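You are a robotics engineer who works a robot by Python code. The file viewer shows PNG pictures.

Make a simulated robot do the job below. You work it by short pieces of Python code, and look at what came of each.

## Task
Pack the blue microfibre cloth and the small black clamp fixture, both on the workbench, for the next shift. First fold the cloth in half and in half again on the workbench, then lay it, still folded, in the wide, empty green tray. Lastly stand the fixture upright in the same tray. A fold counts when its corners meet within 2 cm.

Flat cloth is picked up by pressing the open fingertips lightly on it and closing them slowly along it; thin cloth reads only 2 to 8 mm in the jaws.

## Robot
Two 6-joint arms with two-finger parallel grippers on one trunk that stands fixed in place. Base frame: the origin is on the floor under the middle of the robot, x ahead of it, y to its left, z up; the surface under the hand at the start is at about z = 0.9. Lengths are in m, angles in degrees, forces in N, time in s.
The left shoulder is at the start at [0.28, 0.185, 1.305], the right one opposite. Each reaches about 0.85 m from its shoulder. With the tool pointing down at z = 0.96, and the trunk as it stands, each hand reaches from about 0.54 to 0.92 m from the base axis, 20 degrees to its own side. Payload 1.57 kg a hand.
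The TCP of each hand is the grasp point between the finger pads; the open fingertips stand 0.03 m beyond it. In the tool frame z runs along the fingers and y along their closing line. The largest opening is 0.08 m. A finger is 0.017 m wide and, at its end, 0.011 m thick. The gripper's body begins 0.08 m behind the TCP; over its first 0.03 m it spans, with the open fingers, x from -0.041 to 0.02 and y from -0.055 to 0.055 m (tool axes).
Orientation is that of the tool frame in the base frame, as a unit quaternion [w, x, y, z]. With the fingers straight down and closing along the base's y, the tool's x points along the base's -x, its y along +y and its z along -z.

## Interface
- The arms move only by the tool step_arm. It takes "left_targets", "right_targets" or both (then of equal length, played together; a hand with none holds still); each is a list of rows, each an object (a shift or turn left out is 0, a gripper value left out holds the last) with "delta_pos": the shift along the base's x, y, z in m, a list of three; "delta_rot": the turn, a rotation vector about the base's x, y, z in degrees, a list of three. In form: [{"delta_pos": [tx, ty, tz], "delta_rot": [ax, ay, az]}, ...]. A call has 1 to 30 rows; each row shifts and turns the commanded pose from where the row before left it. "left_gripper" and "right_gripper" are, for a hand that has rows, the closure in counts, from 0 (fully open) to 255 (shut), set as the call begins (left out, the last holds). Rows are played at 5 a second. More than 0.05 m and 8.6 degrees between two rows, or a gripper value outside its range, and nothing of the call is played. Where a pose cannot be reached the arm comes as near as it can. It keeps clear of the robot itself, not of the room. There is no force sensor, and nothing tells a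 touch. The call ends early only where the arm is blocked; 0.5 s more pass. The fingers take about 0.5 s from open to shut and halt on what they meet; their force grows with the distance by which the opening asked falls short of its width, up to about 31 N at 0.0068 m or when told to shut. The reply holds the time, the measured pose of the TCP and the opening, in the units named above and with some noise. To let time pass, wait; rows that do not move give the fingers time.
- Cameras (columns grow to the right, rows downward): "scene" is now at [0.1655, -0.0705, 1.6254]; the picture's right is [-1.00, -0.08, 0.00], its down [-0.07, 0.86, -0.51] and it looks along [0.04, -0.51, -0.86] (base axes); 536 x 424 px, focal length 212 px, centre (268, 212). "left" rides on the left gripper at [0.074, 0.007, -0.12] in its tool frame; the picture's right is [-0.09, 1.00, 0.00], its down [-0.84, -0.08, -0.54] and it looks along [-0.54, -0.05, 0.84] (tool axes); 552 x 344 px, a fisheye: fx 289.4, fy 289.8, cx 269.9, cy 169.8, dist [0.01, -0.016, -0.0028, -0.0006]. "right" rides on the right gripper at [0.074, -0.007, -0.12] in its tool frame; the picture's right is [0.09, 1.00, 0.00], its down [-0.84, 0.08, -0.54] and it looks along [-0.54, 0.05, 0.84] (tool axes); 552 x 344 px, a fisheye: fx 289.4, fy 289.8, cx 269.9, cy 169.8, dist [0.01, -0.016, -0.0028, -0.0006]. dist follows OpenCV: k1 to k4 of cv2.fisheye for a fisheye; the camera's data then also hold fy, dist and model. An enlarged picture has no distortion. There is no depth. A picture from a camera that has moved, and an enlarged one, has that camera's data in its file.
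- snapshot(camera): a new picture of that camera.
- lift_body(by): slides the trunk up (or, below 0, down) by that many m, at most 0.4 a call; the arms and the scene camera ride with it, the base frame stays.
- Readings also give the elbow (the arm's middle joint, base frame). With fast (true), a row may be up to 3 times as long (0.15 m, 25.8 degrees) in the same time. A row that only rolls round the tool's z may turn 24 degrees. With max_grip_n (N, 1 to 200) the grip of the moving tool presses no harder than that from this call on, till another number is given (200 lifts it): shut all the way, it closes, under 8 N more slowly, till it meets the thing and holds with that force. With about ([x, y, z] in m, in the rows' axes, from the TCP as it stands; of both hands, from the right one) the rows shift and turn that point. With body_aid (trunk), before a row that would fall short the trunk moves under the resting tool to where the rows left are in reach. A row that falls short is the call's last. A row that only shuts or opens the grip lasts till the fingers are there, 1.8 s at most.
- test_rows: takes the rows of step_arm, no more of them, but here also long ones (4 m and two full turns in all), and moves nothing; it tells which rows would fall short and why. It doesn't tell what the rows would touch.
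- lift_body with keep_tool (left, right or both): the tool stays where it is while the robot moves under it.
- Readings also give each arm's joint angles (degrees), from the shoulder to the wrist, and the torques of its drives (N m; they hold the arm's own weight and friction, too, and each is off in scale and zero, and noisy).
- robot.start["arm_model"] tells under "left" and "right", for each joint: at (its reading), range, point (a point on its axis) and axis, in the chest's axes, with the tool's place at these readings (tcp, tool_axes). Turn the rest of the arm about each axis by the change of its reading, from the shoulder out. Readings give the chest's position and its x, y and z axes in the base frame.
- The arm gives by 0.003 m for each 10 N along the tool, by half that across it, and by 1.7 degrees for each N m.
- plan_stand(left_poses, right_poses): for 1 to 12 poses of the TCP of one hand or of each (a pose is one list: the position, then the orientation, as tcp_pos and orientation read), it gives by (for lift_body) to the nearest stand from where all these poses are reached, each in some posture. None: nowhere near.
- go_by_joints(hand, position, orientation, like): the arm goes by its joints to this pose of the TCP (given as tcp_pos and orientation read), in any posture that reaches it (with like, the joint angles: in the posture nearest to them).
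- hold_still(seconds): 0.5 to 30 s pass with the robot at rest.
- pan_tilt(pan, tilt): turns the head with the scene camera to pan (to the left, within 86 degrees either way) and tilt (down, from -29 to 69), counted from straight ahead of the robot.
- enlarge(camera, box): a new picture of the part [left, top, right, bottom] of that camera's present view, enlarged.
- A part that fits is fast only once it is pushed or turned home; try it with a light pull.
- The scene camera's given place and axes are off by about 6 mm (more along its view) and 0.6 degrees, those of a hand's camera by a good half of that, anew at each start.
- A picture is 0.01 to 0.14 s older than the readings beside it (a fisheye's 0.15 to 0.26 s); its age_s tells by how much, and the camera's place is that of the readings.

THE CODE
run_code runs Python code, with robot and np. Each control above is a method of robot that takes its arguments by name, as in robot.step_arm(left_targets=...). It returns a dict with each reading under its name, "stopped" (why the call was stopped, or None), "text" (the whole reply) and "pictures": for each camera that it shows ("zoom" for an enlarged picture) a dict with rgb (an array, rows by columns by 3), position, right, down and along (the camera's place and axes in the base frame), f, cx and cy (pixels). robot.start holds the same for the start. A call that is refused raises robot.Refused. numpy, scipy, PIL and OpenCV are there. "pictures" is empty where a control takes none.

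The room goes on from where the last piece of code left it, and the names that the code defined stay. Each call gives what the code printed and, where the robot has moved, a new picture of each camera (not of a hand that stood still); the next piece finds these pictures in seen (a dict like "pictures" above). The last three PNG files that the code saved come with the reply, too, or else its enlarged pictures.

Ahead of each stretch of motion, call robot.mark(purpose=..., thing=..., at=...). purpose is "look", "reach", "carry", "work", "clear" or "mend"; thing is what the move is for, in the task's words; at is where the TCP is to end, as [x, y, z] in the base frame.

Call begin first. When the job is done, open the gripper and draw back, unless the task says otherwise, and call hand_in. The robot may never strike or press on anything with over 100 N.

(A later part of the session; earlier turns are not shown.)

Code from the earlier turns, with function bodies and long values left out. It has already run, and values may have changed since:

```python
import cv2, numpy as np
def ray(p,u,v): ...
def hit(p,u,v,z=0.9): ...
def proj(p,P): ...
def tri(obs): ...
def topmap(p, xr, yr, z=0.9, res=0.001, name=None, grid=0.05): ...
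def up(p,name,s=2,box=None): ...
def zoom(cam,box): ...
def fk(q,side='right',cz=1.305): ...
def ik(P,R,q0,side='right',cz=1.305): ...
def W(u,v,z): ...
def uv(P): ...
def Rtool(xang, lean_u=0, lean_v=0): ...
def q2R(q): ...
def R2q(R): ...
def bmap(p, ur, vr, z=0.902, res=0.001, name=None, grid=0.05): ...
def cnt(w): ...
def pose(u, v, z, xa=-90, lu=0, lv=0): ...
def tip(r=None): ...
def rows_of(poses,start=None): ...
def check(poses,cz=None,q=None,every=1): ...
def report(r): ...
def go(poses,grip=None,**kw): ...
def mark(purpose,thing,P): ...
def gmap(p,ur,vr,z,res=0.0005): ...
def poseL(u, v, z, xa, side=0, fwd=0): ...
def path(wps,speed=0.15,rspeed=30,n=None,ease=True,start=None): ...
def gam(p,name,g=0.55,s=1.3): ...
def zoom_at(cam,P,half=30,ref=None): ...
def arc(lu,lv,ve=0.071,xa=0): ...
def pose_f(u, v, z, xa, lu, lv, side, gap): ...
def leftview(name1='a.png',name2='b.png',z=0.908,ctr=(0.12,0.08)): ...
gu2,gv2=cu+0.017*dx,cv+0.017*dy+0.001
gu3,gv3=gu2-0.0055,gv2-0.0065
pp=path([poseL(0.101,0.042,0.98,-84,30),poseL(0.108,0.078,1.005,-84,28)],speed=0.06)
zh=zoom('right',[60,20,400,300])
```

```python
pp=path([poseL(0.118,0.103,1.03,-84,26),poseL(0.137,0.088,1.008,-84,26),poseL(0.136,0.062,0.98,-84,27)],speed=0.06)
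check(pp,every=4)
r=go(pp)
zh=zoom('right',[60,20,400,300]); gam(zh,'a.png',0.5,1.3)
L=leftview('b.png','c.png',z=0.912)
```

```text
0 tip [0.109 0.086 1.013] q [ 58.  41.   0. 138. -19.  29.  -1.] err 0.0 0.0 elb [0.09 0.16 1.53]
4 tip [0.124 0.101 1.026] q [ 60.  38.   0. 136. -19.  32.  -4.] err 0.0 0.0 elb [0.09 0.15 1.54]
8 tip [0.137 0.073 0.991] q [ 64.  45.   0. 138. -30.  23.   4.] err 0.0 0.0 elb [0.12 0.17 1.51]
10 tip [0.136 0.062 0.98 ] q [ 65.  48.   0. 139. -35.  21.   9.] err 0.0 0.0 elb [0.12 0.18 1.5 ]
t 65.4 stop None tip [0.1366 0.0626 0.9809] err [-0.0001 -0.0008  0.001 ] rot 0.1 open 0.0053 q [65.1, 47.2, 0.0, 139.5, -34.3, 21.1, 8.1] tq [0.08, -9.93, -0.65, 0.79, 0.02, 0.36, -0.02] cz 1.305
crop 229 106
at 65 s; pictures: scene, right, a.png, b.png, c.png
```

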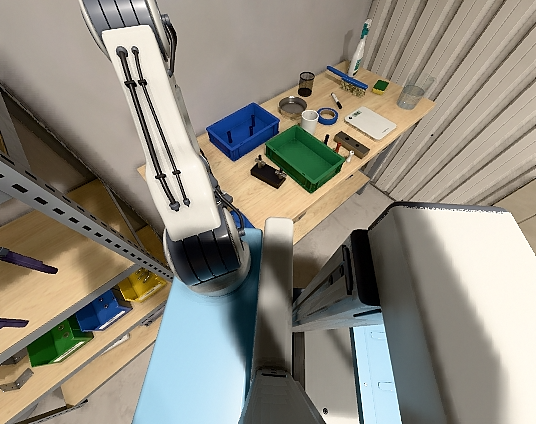

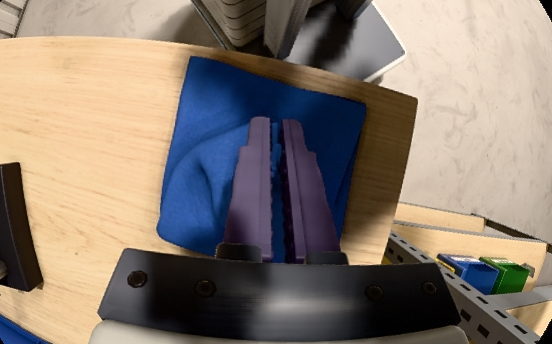

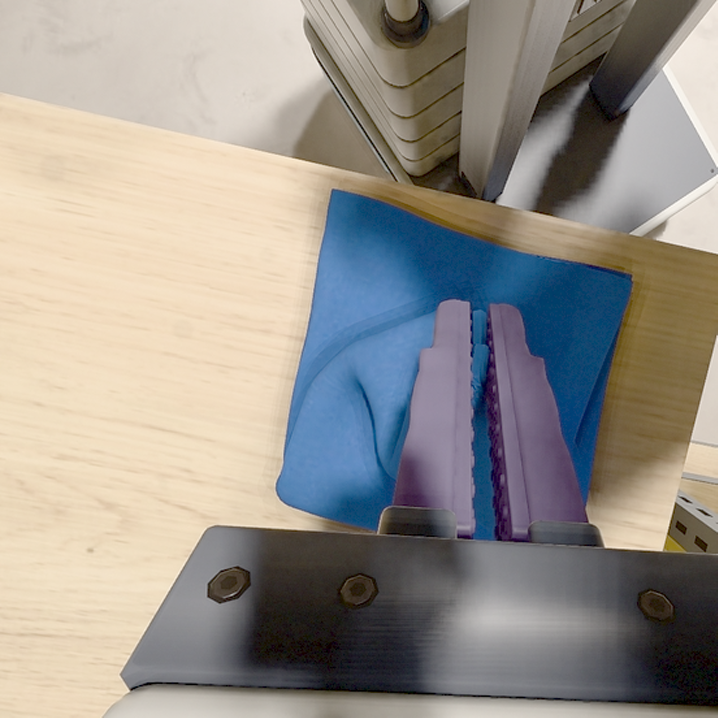

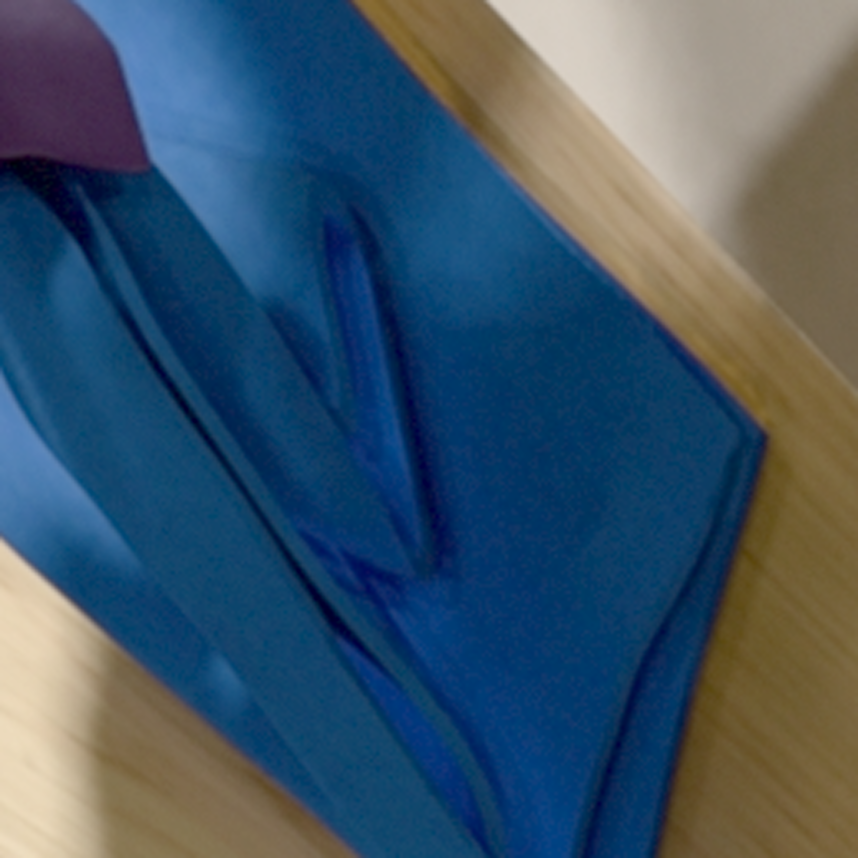

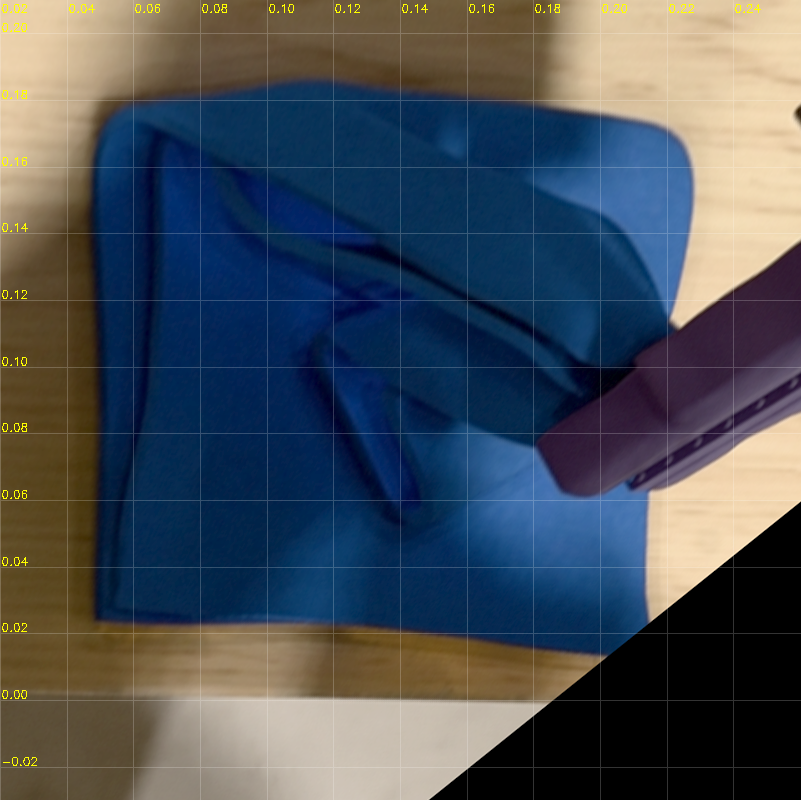

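```python
pp=path([poseL(0.11,0.083,1.003,-84,27),poseL(0.086,0.100,1.022,-84,27)],speed=0.06)
check(pp,every=4)
r=go(pp)
zh=zoom('right',[60,20,400,300]); gam(zh,'a.png',0.5,1.3)
L=leftview('b.png','c.png',z=0.912)
```

```text
0 tip [0.132 0.065 0.984] q [ 64.  47.   0. 139. -32.  22.   7.] err 0.0 0.0 elb [0.12 0.18 1.5 ]
4 tip [0.103 0.088 1.008] q [ 57.  42.   0. 138. -19.  27.  -0.] err 0.0 0.0 elb [0.08 0.17 1.53]
7 tip [0.086 0.1   1.022] q [ 53.  39.   0. 137. -13.  31.  -2.] err 0.0 0.0 elb [0.07 0.16 1.54]
t 67.7 stop None tip [0.0853 0.101  1.0235] err [ 0.0011 -0.0002  0.0016] rot 0.21 open 0.0053 q [52.9, 38.7, 0.0, 137.0, -12.7, 31.1, -2.3] tq [-0.24, -9.27, -0.37, -0.32, 0.11, 0.57, -0.07] cz 1.305
crop 229 106
at 68 s; pictures: scene, right, a.png, b.png, c.png
```

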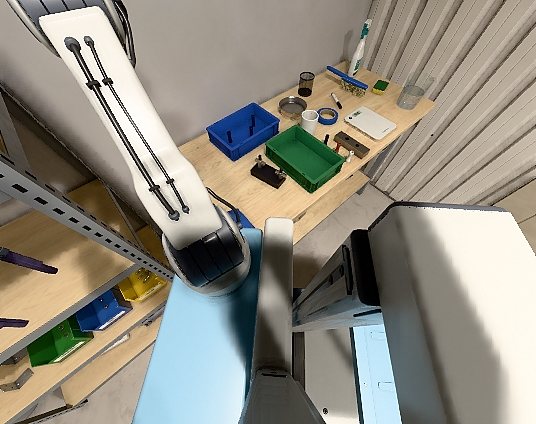

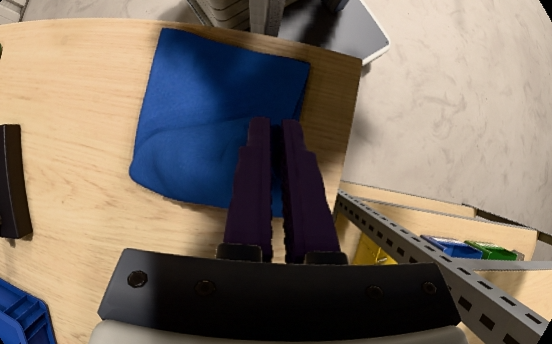

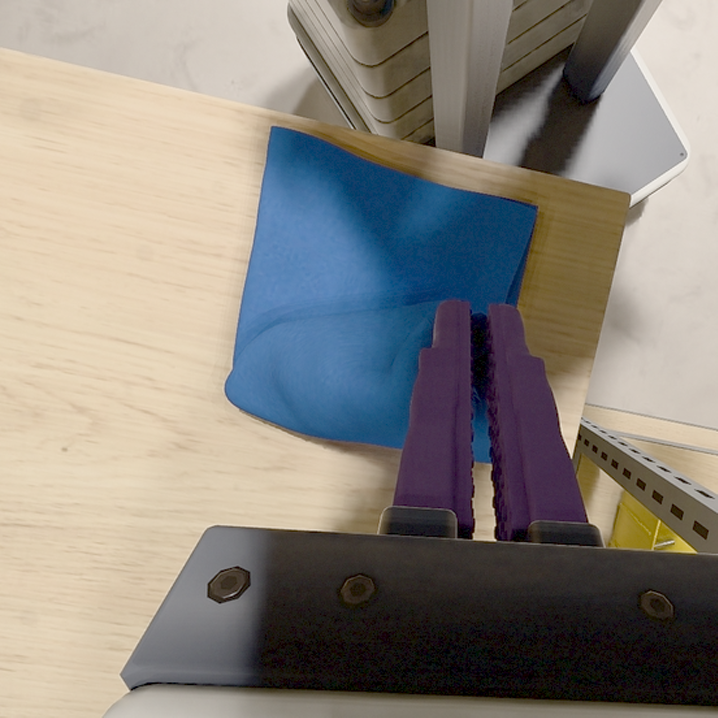

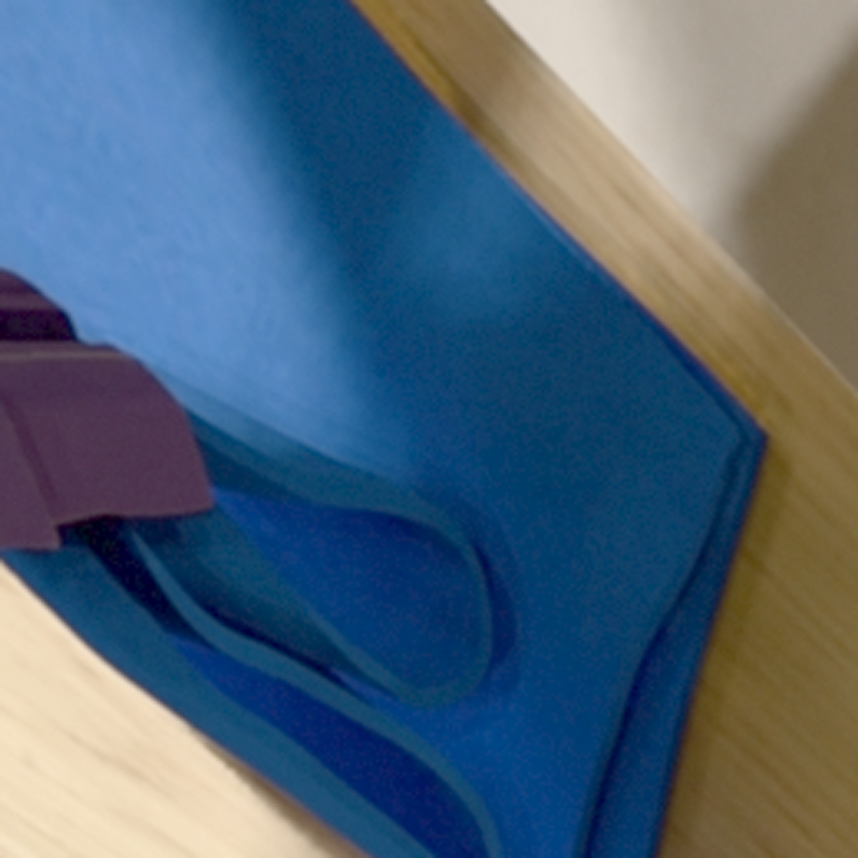

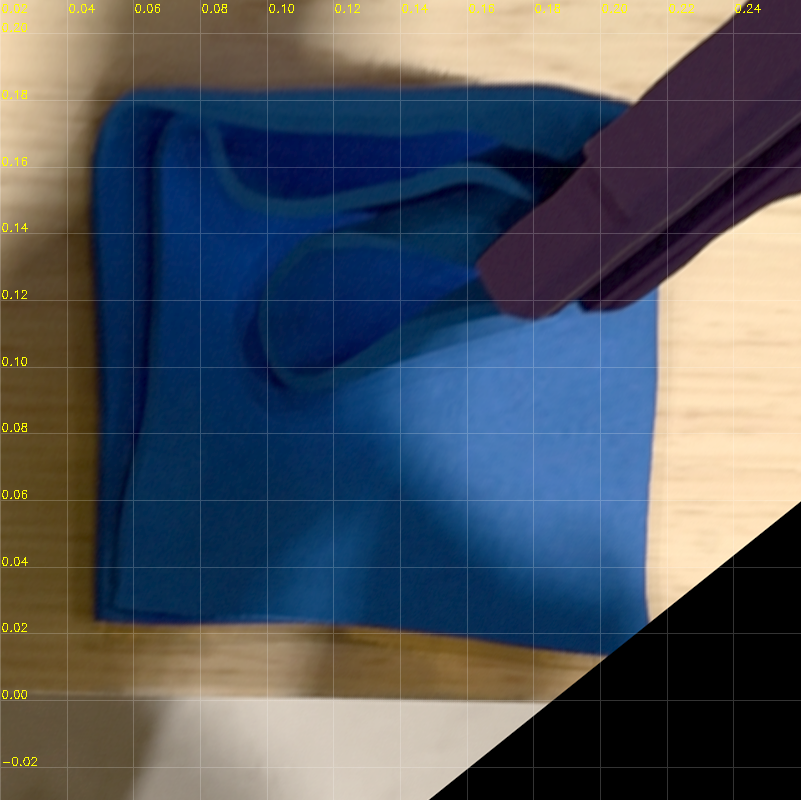

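```python
mark('mend','blue microfibre cloth: open the second fold again',poseL(0.095,0.31,0.925,-84,38)[0])
pp=path([poseL(0.09,0.16,1.058,-84,29),poseL(0.095,0.235,1.048,-84,33),poseL(0.097,0.29,0.99,-84,36),poseL(0.096,0.312,0.935,-84,38)],speed=0.09)
check(pp,every=4)
print(robot.test_rows(right_targets=rows_of(pp))['text'])
r=go(pp)
zh=zoom('right',[60,0,400,280]); gam(zh,'a.png',0.5,1.3)
L=zoom('left',[0,0,130,100]); gam(L,'b.png',0.55,1.4)
bmap(L,(0.0,0.3),(-0.03,0.42),z=0.908,res=0.0005,name='c.png',grid=0.02)
```

```text
0 tip [0.086 0.107 1.029] q [ 53.  38.   0. 135. -12.  34.  -3.] err 0.0 0.0 elb [0.06 0.16 1.54]
4 tip [0.089 0.146 1.056] q [ 52.  36.   0. 127.  -9.  45.  -6.] err 0.0 0.0 elb [0.06 0.15 1.55]
8 tip [0.094 0.214 1.053] q [ 51.  45.   0. 108.  -8.  59.  -7.] err 0.0 0.0 elb [0.06 0.18 1.51]
12 tip [0.097 0.274 1.014] q [50. 59.  0. 86. -7. 69. -7.] err 0.0 0.0 elb [0.06 0.23 1.44]
16 tip [0.097 0.303 0.964] q [50. 72.  0. 70. -7. 75. -7.] err 0.0 0.0 elb [0.06 0.25 1.38]
19 tip [0.096 0.312 0.935] q [49. 78.  0. 62. -7. 77. -7.] err 0.0 0.0 elb [0.06 0.26 1.34]
every row is in reach
t 72.2 stop None tip [0.096  0.3114 0.9382] err [-0.0005  0.0004  0.0033] rot 0.39 open 0.0053 q [49.4, 77.7, 0.0, 62.7, -7.2, 77.0, -7.1] tq [0.11, -16.33, -0.28, -3.28, -0.06, 0.51, -0.06] cz 1.305
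at 72 s; pictures: scene, right, a.png, b.png, c.png
```

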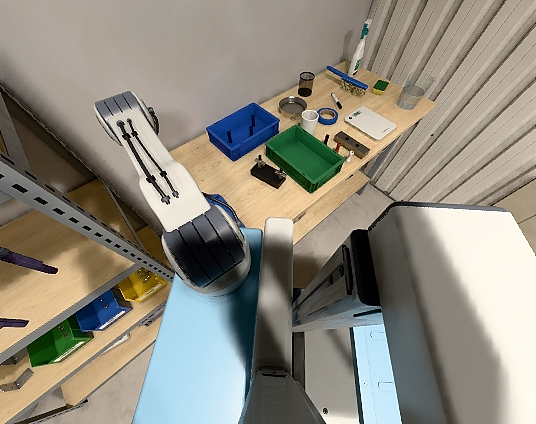

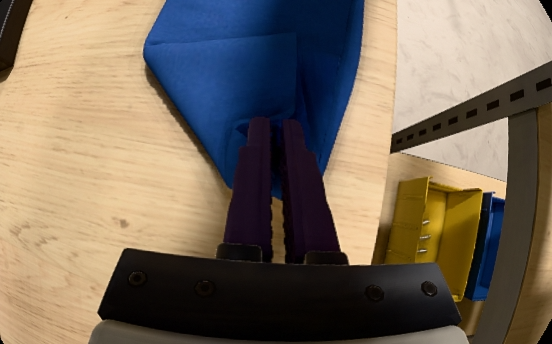

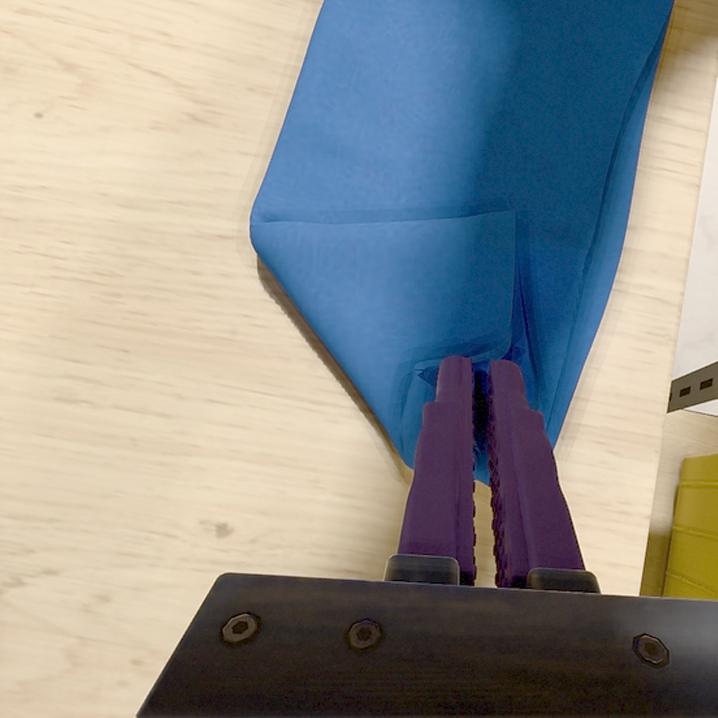

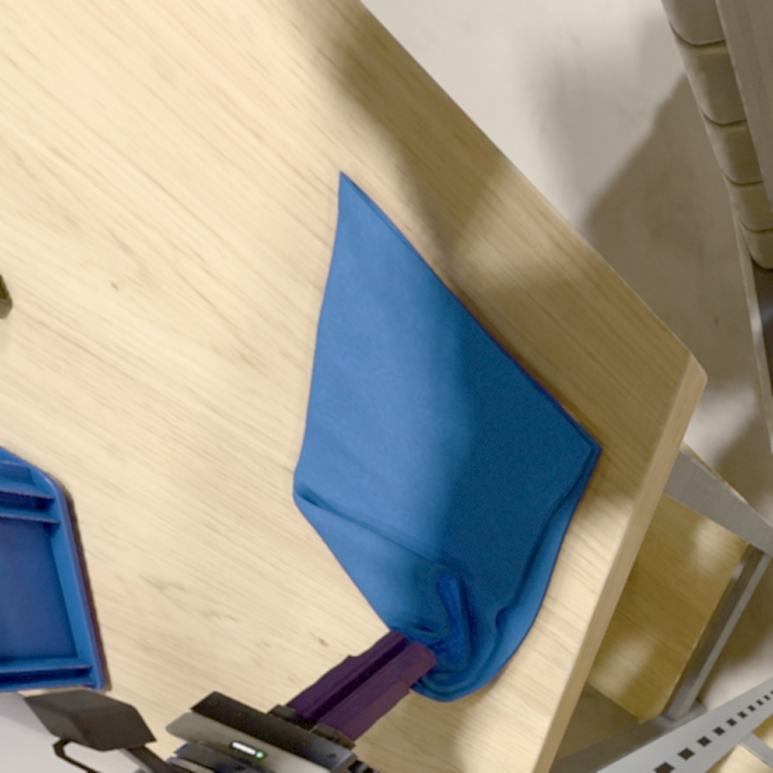

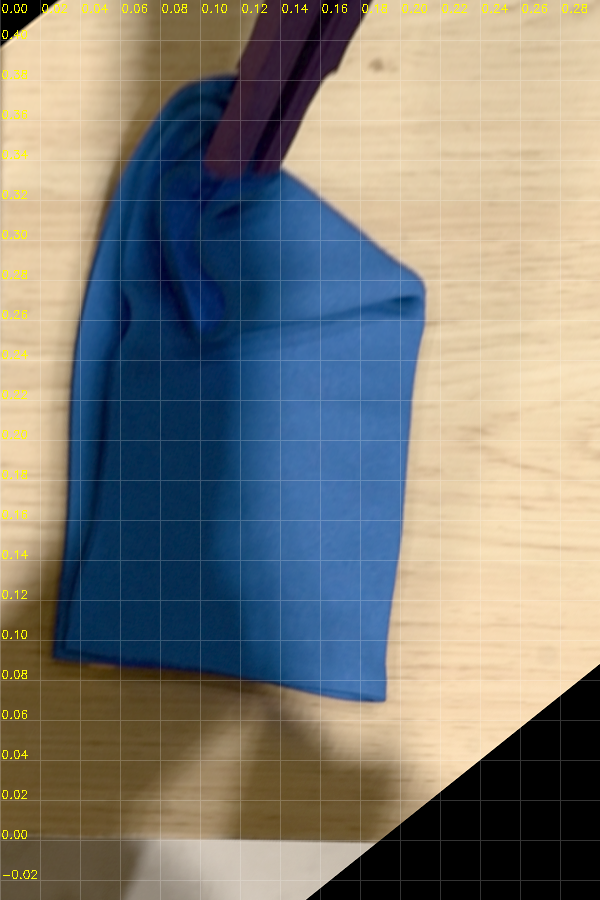

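```python
pp=path([poseL(0.098,0.345,0.936,-84,35),poseL(0.098,0.378,0.924,-84,32)],speed=0.06)
check(pp,every=4)
print(robot.test_rows(right_targets=rows_of(pp))['text'])
r=go(pp)
def farview():
    L=zoom('left',[0,0,130,100]); gam(L,'b.png',0.55,1.4)
    bmap(L,(0.0,0.3),(0.03,0.48),z=0.908,res=0.0005,name='c.png',grid=0.02); return L
zh=zoom('right',[60,0,400,280]); gam(zh,'a.png',0.5,1.3)
L=farview()
```

```text
0 tip [0.097 0.319 0.935] q [49. 79.  0. 60. -7. 78. -8.] err 0.0 0.0 elb [0.06 0.26 1.33]
4 tip [0.098 0.364 0.932] q [49. 84.  0. 45. -6. 83. -9.] err 0.0 0.0 elb [0.06 0.26 1.3 ]
6 tip [0.098 0.378 0.924] q [49. 88.  0. 38. -6. 86. -9.] err 0.0 0.0 elb [0.06 0.26 1.28]
every row is in reach
t 74.1 stop None tip [0.0973 0.3774 0.9243] err [0.     0.001  0.0004] rot 0.22 open 0.0053 q [49.4, 87.2, 0.0, 39.1, -5.9, 85.2, -9.3] tq [0.43, -17.35, -0.47, -4.34, -0.01, 0.52, -0.08] cz 1.305
at 74 s; pictures: scene, right, a.png, b.png, c.png
```

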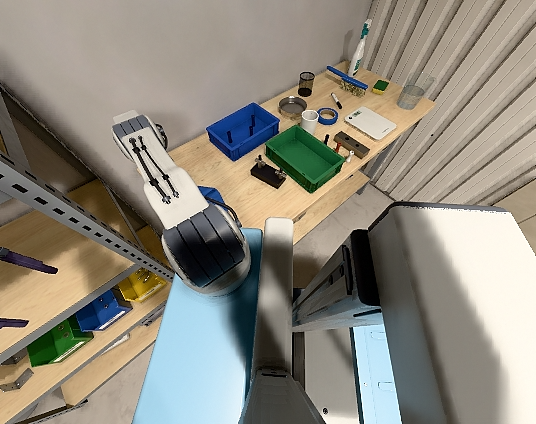

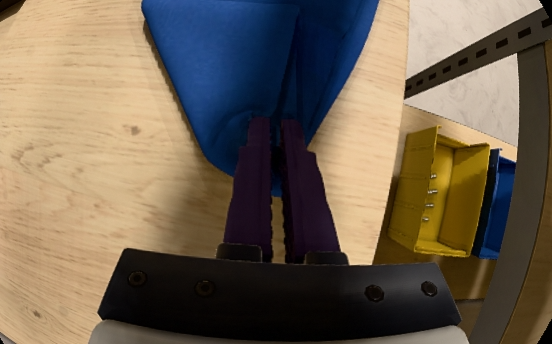

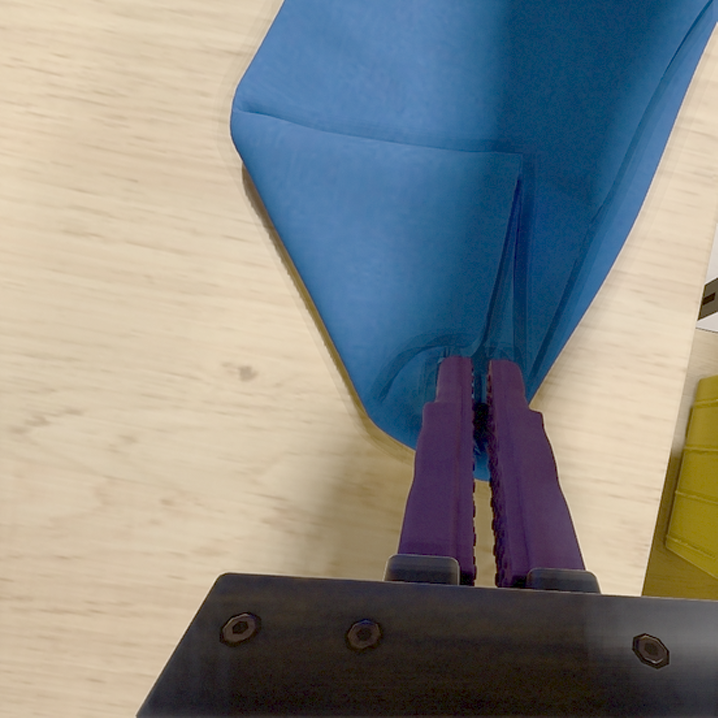

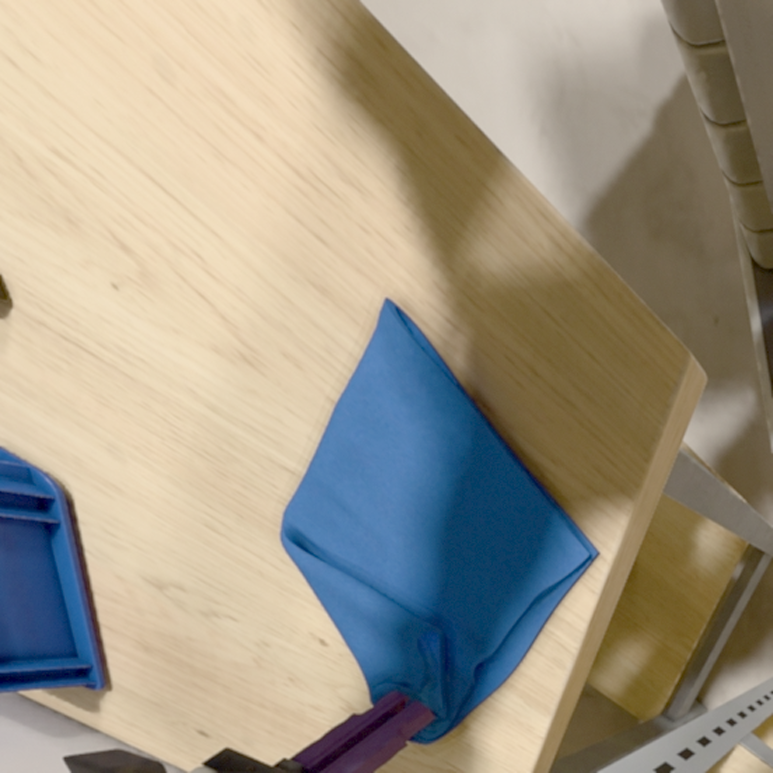

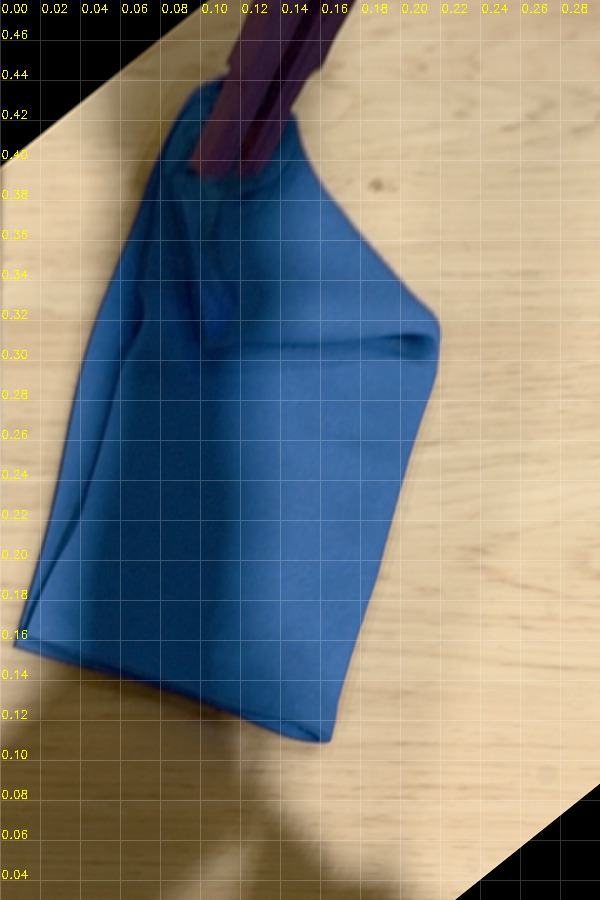

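```python
r=go([poseL(0.098,0.379,0.926,-84,32),poseL(0.098,0.381,0.93,-84,32)],grip=cnt(0.05))
pp=path([poseL(0.102,0.395,0.965,-82,28),poseL(0.12,0.37,1.0,-75,14)],speed=0.09)
r=go(pp)
zh=zoom('right',[60,0,420,280]); gam(zh,'a.png',0.5,1.3)
L=farview()
```

```text
t 75.1 stop None tip [0.0968 0.381  0.9317] err [0.0007 0.0009 0.0018] rot 0.22 open 0.0501 q [49.3, 87.2, 0.0, 37.6, -5.9, 86.6, -9.4] tq [0.25, -18.21, -0.54, -4.11, -0.03, 0.53, -0.04] cz 1.305
t 77.0 stop None tip [0.1197 0.3693 1.0019] err [-0.0003  0.0007  0.0019] rot 0.15 open 0.0501 q [52.5, 57.3, 0.0, 83.5, -6.9, 52.5, -18.6] tq [0.64, -16.03, -0.25, -3.43, 0.12, 0.11, -0.1] cz 1.305
at 77 s; pictures: scene, right, a.png, b.png, c.png
```

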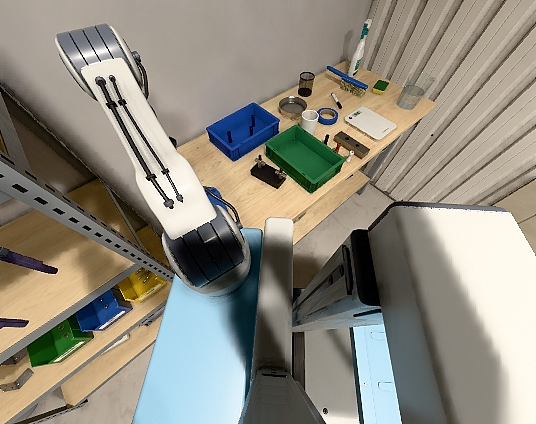

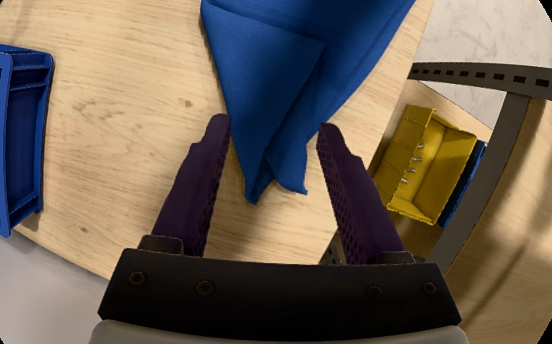

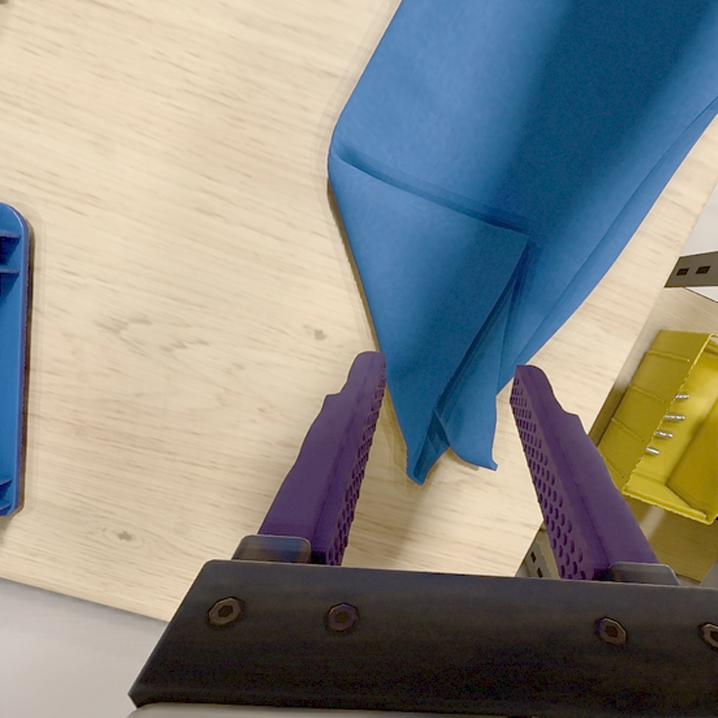

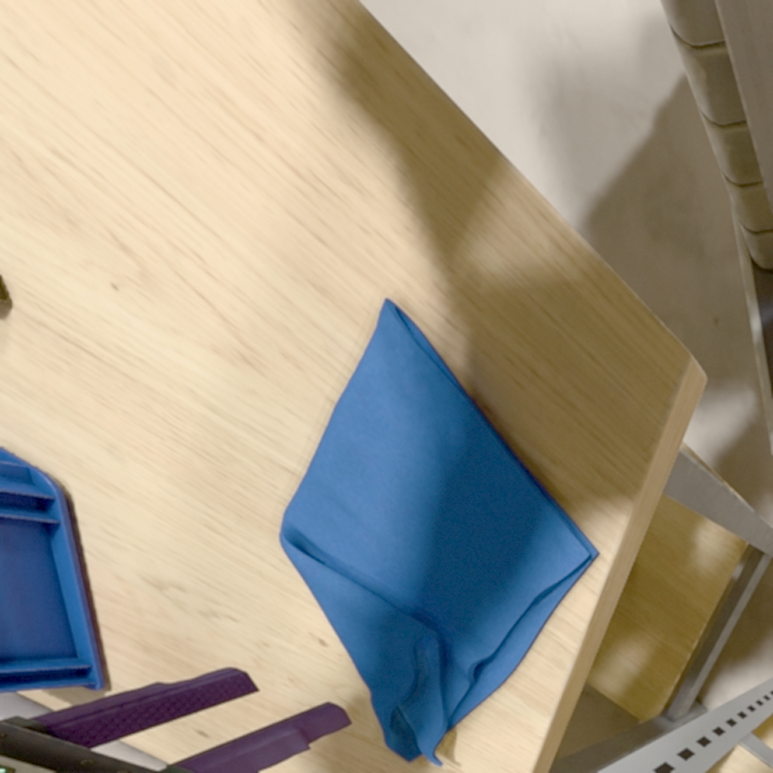

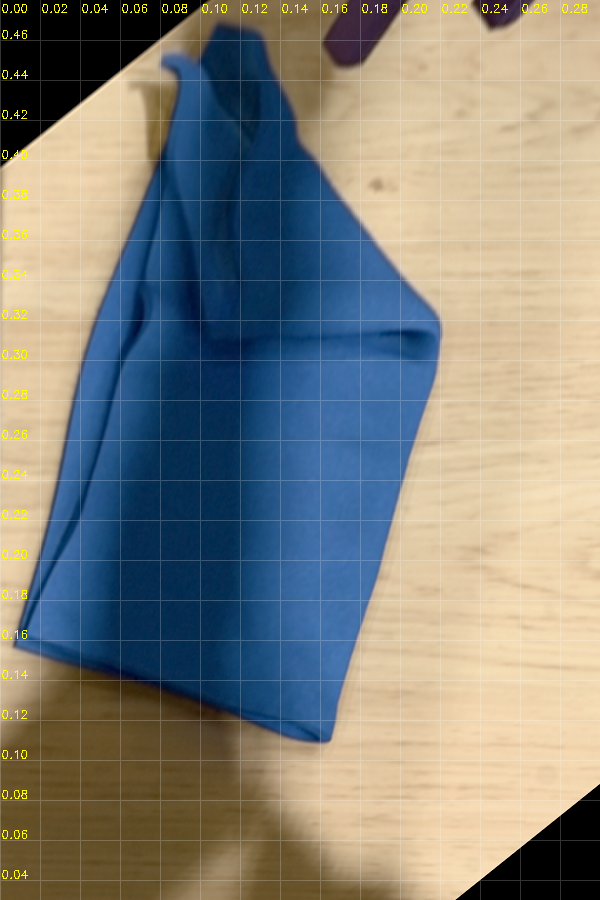

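```python
z1_=zoom('right',[215,110,335,230]); gam(z1_,'a.png',0.5,1.4)
z2_=zoom('right',[190,0,390,140]); gam(z2_,'b.png',0.5,1.4)
bmap(zh,(0.0,0.3),(0.2,0.5),z=0.912,res=0.00035,name='c.png',grid=0.02)
print(uv(zh['position']))
```

```text
[0.1347 0.3386 1.1661]
at 77 s; pictures: a.png, b.png, c.png
```

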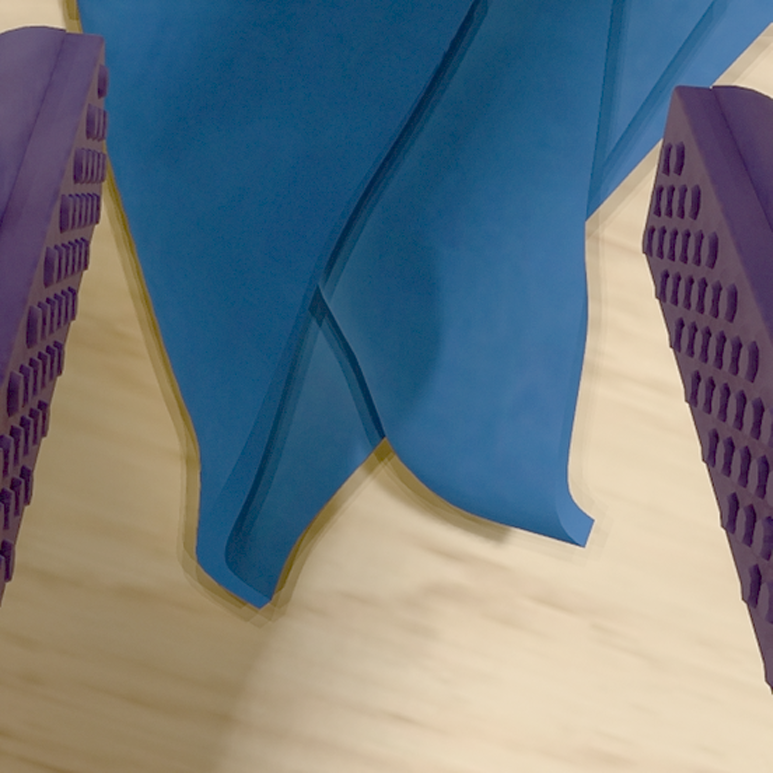

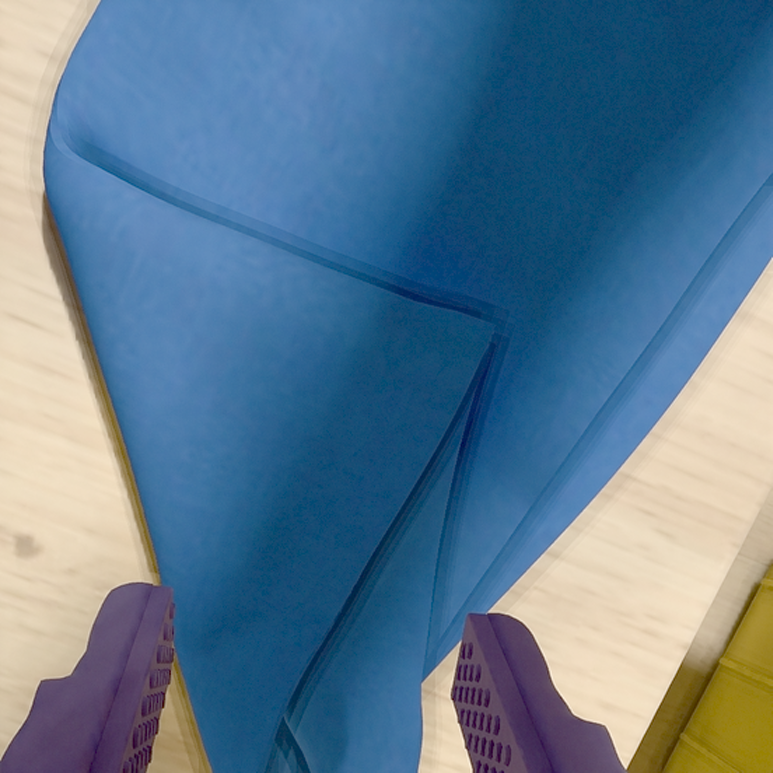

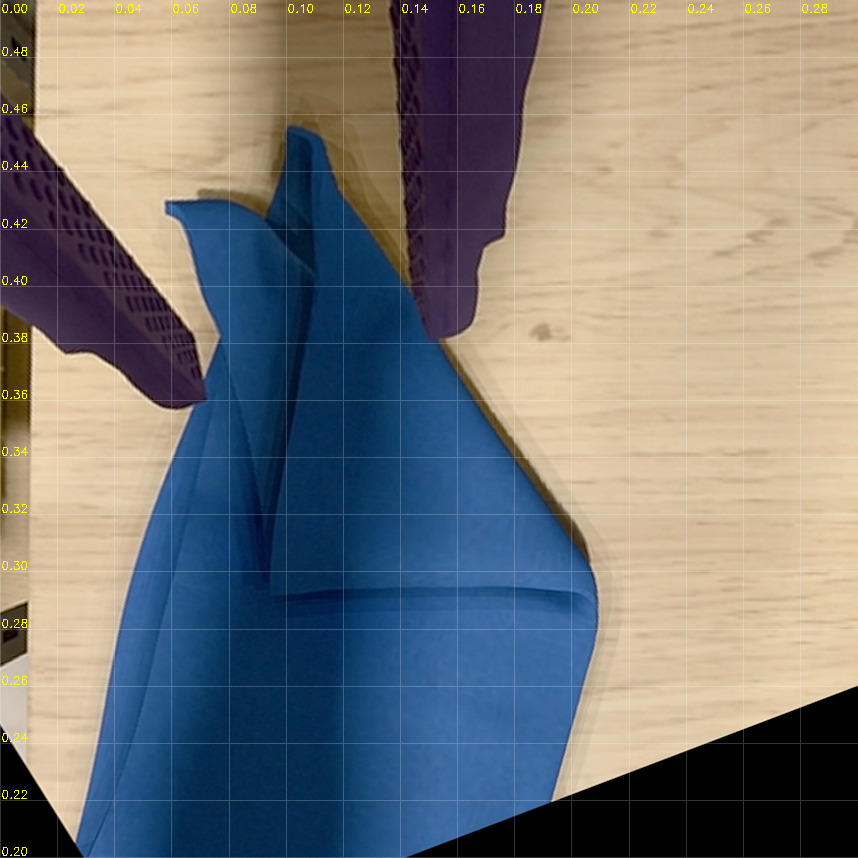

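```python
mark('mend','blue microfibre cloth: tip of the dog-ear',poseL(0.112,0.304,0.915,-57,5,4)[0])
cu,cv=0.1115,0.3035
pp=path([poseL(0.114,0.318,0.965,-62,7,3),poseL(cu,cv,0.935,-57,5,4),poseL(cu,cv,0.9165,-57,5,4)],speed=0.09)
check(pp,every=4)
r=go(pp)
zh=zoom('right',[160,30,400,220]); gam(zh,'a.png',0.5,1.4)
L=farview()
```

```text
0 tip [0.119 0.36  0.996] q [ 52.  56.   0.  89.  -8.  47. -20.] err 0.0 0.0 elb [0.07 0.22 1.46]
4 tip [0.113 0.31  0.954] q [ 52.  53.   0. 110. -19.  20. -21.] err 0.0 0.0 elb [0.07 0.21 1.48]
7 tip [0.112 0.304 0.916] q [ 52.  58.   0. 111. -27.  14. -14.] err 0.0 0.0 elb [0.07 0.22 1.45]
t 79.0 stop None tip [0.1108 0.3032 0.9179] err [0.0003 0.0008 0.0014] rot 0.08 open 0.0501 q [52.1, 57.8, 0.0, 111.0, -27.5, 13.9, -13.9] tq [-0.31, -13.38, -0.73, -1.65, -0.01, -0.08, 0.0] cz 1.305
at 79 s; pictures: scene, right, a.png, b.png, c.png
```

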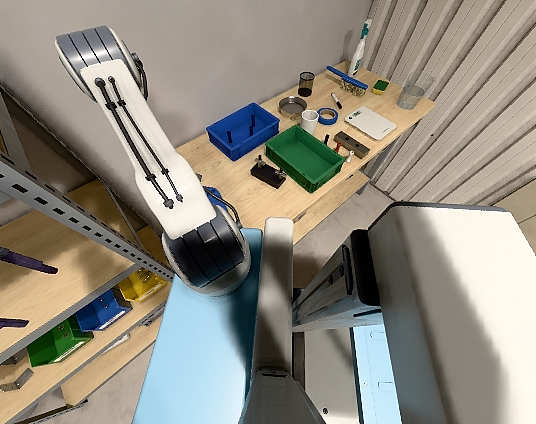

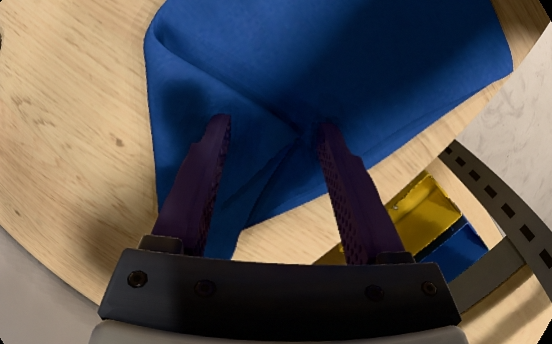

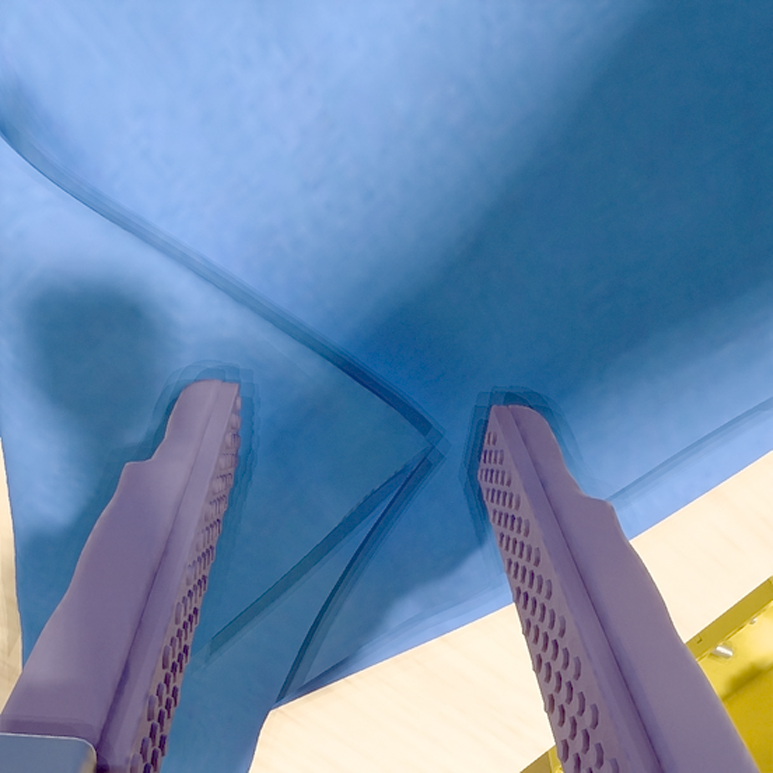

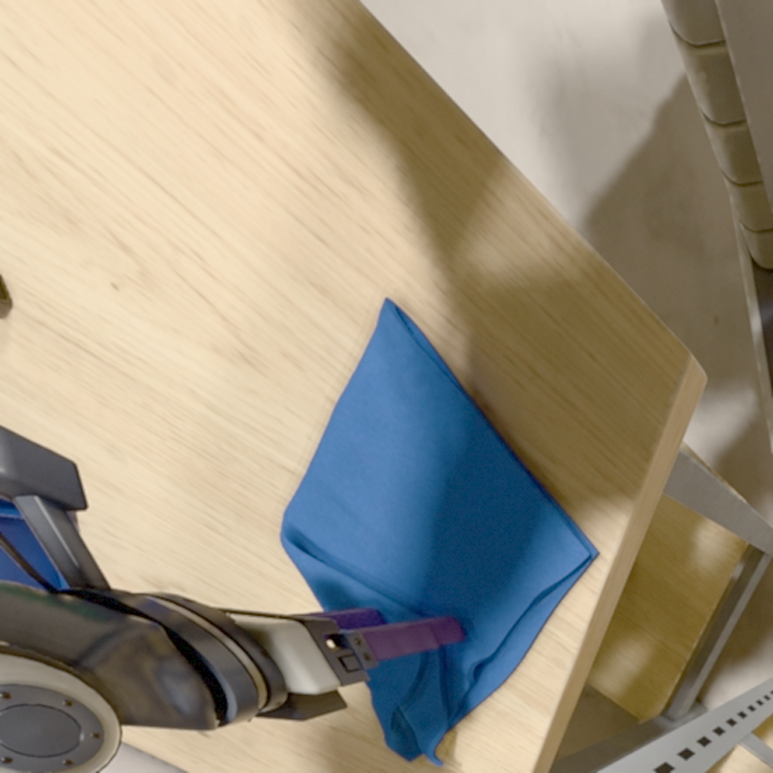

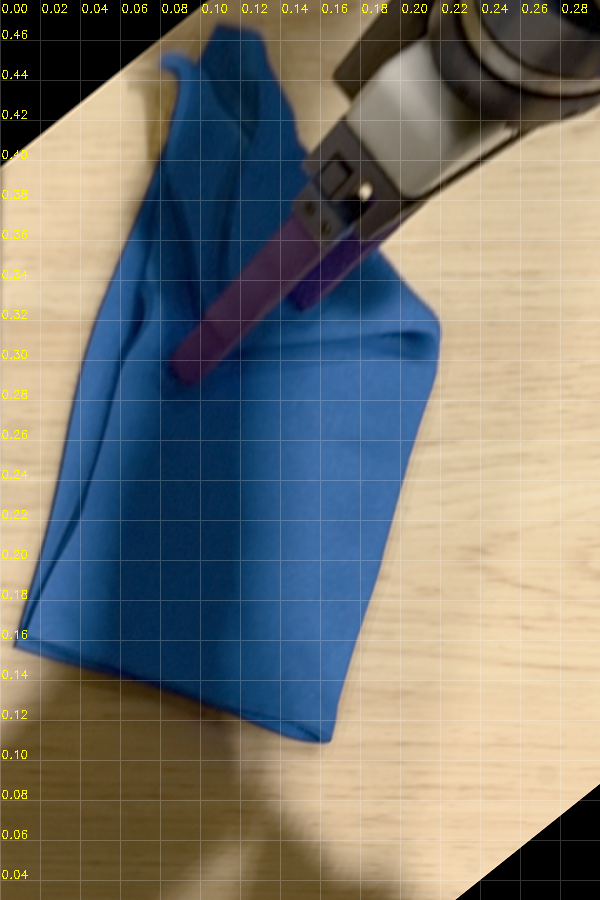

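```python
dx,dy=np.cos(np.radians(33)),np.sin(np.radians(33))
r=go([poseL(cu+0.002*dx,cv+0.002*dy,0.914,-57,5,4)])
r=go([poseL(cu+d*dx,cv+d*dy,z,-57,5,4) for d,z in ((0.007,0.9138),(0.014,0.9135),(0.02,0.913),(0.02,0.913),(0.02,0.913))],grip=255,max_grip_n=25)
zh=zoom('right',[160,30,400,220]); gam(zh,'a.png',0.5,1.2)
if r['right_opening']>0.003:
    pp=path([poseL(cu+0.027*dx,cv+0.027*dy,0.935,-57,5,2),poseL(cu+0.05*dx,cv+0.05*dy,0.957,-57,5,-2)],speed=0.06)
    r=go(pp)
L=farview()
```

```text
t 79.6 stop None tip [0.1123 0.3045 0.9164] err [0.0006 0.0007 0.0024] rot 0.08 open 0.0501 q [52.3, 58.1, 0.0, 110.6, -27.6, 13.9, -14.0] tq [0.81, -13.4, -0.33, -1.82, 0.11, 0.07, -0.14] cz 1.305
t 81.0 stop None tip [0.1281 0.3139 0.9145] err [-0.0002  0.0005  0.0015] rot 0.08 open 0.0064 q [54.3, 59.0, 0.0, 107.6, -24.5, 15.7, -19.2] tq [-0.21, -14.23, -0.36, -1.62, 0.08, 0.1, -0.03] cz 1.305
t 82.7 stop None tip [0.1523 0.3293 0.9588] err [-0.      0.0018  0.0017] rot 0.39 open 0.0057 q [59.5, 55.2, 0.0, 100.4, -5.4, 29.5, -43.7] tq [0.37, -13.87, -0.71, -2.63, 0.14, 0.19, -0.12] cz 1.305
at 83 s; pictures: scene, right, a.png, b.png, c.png
```

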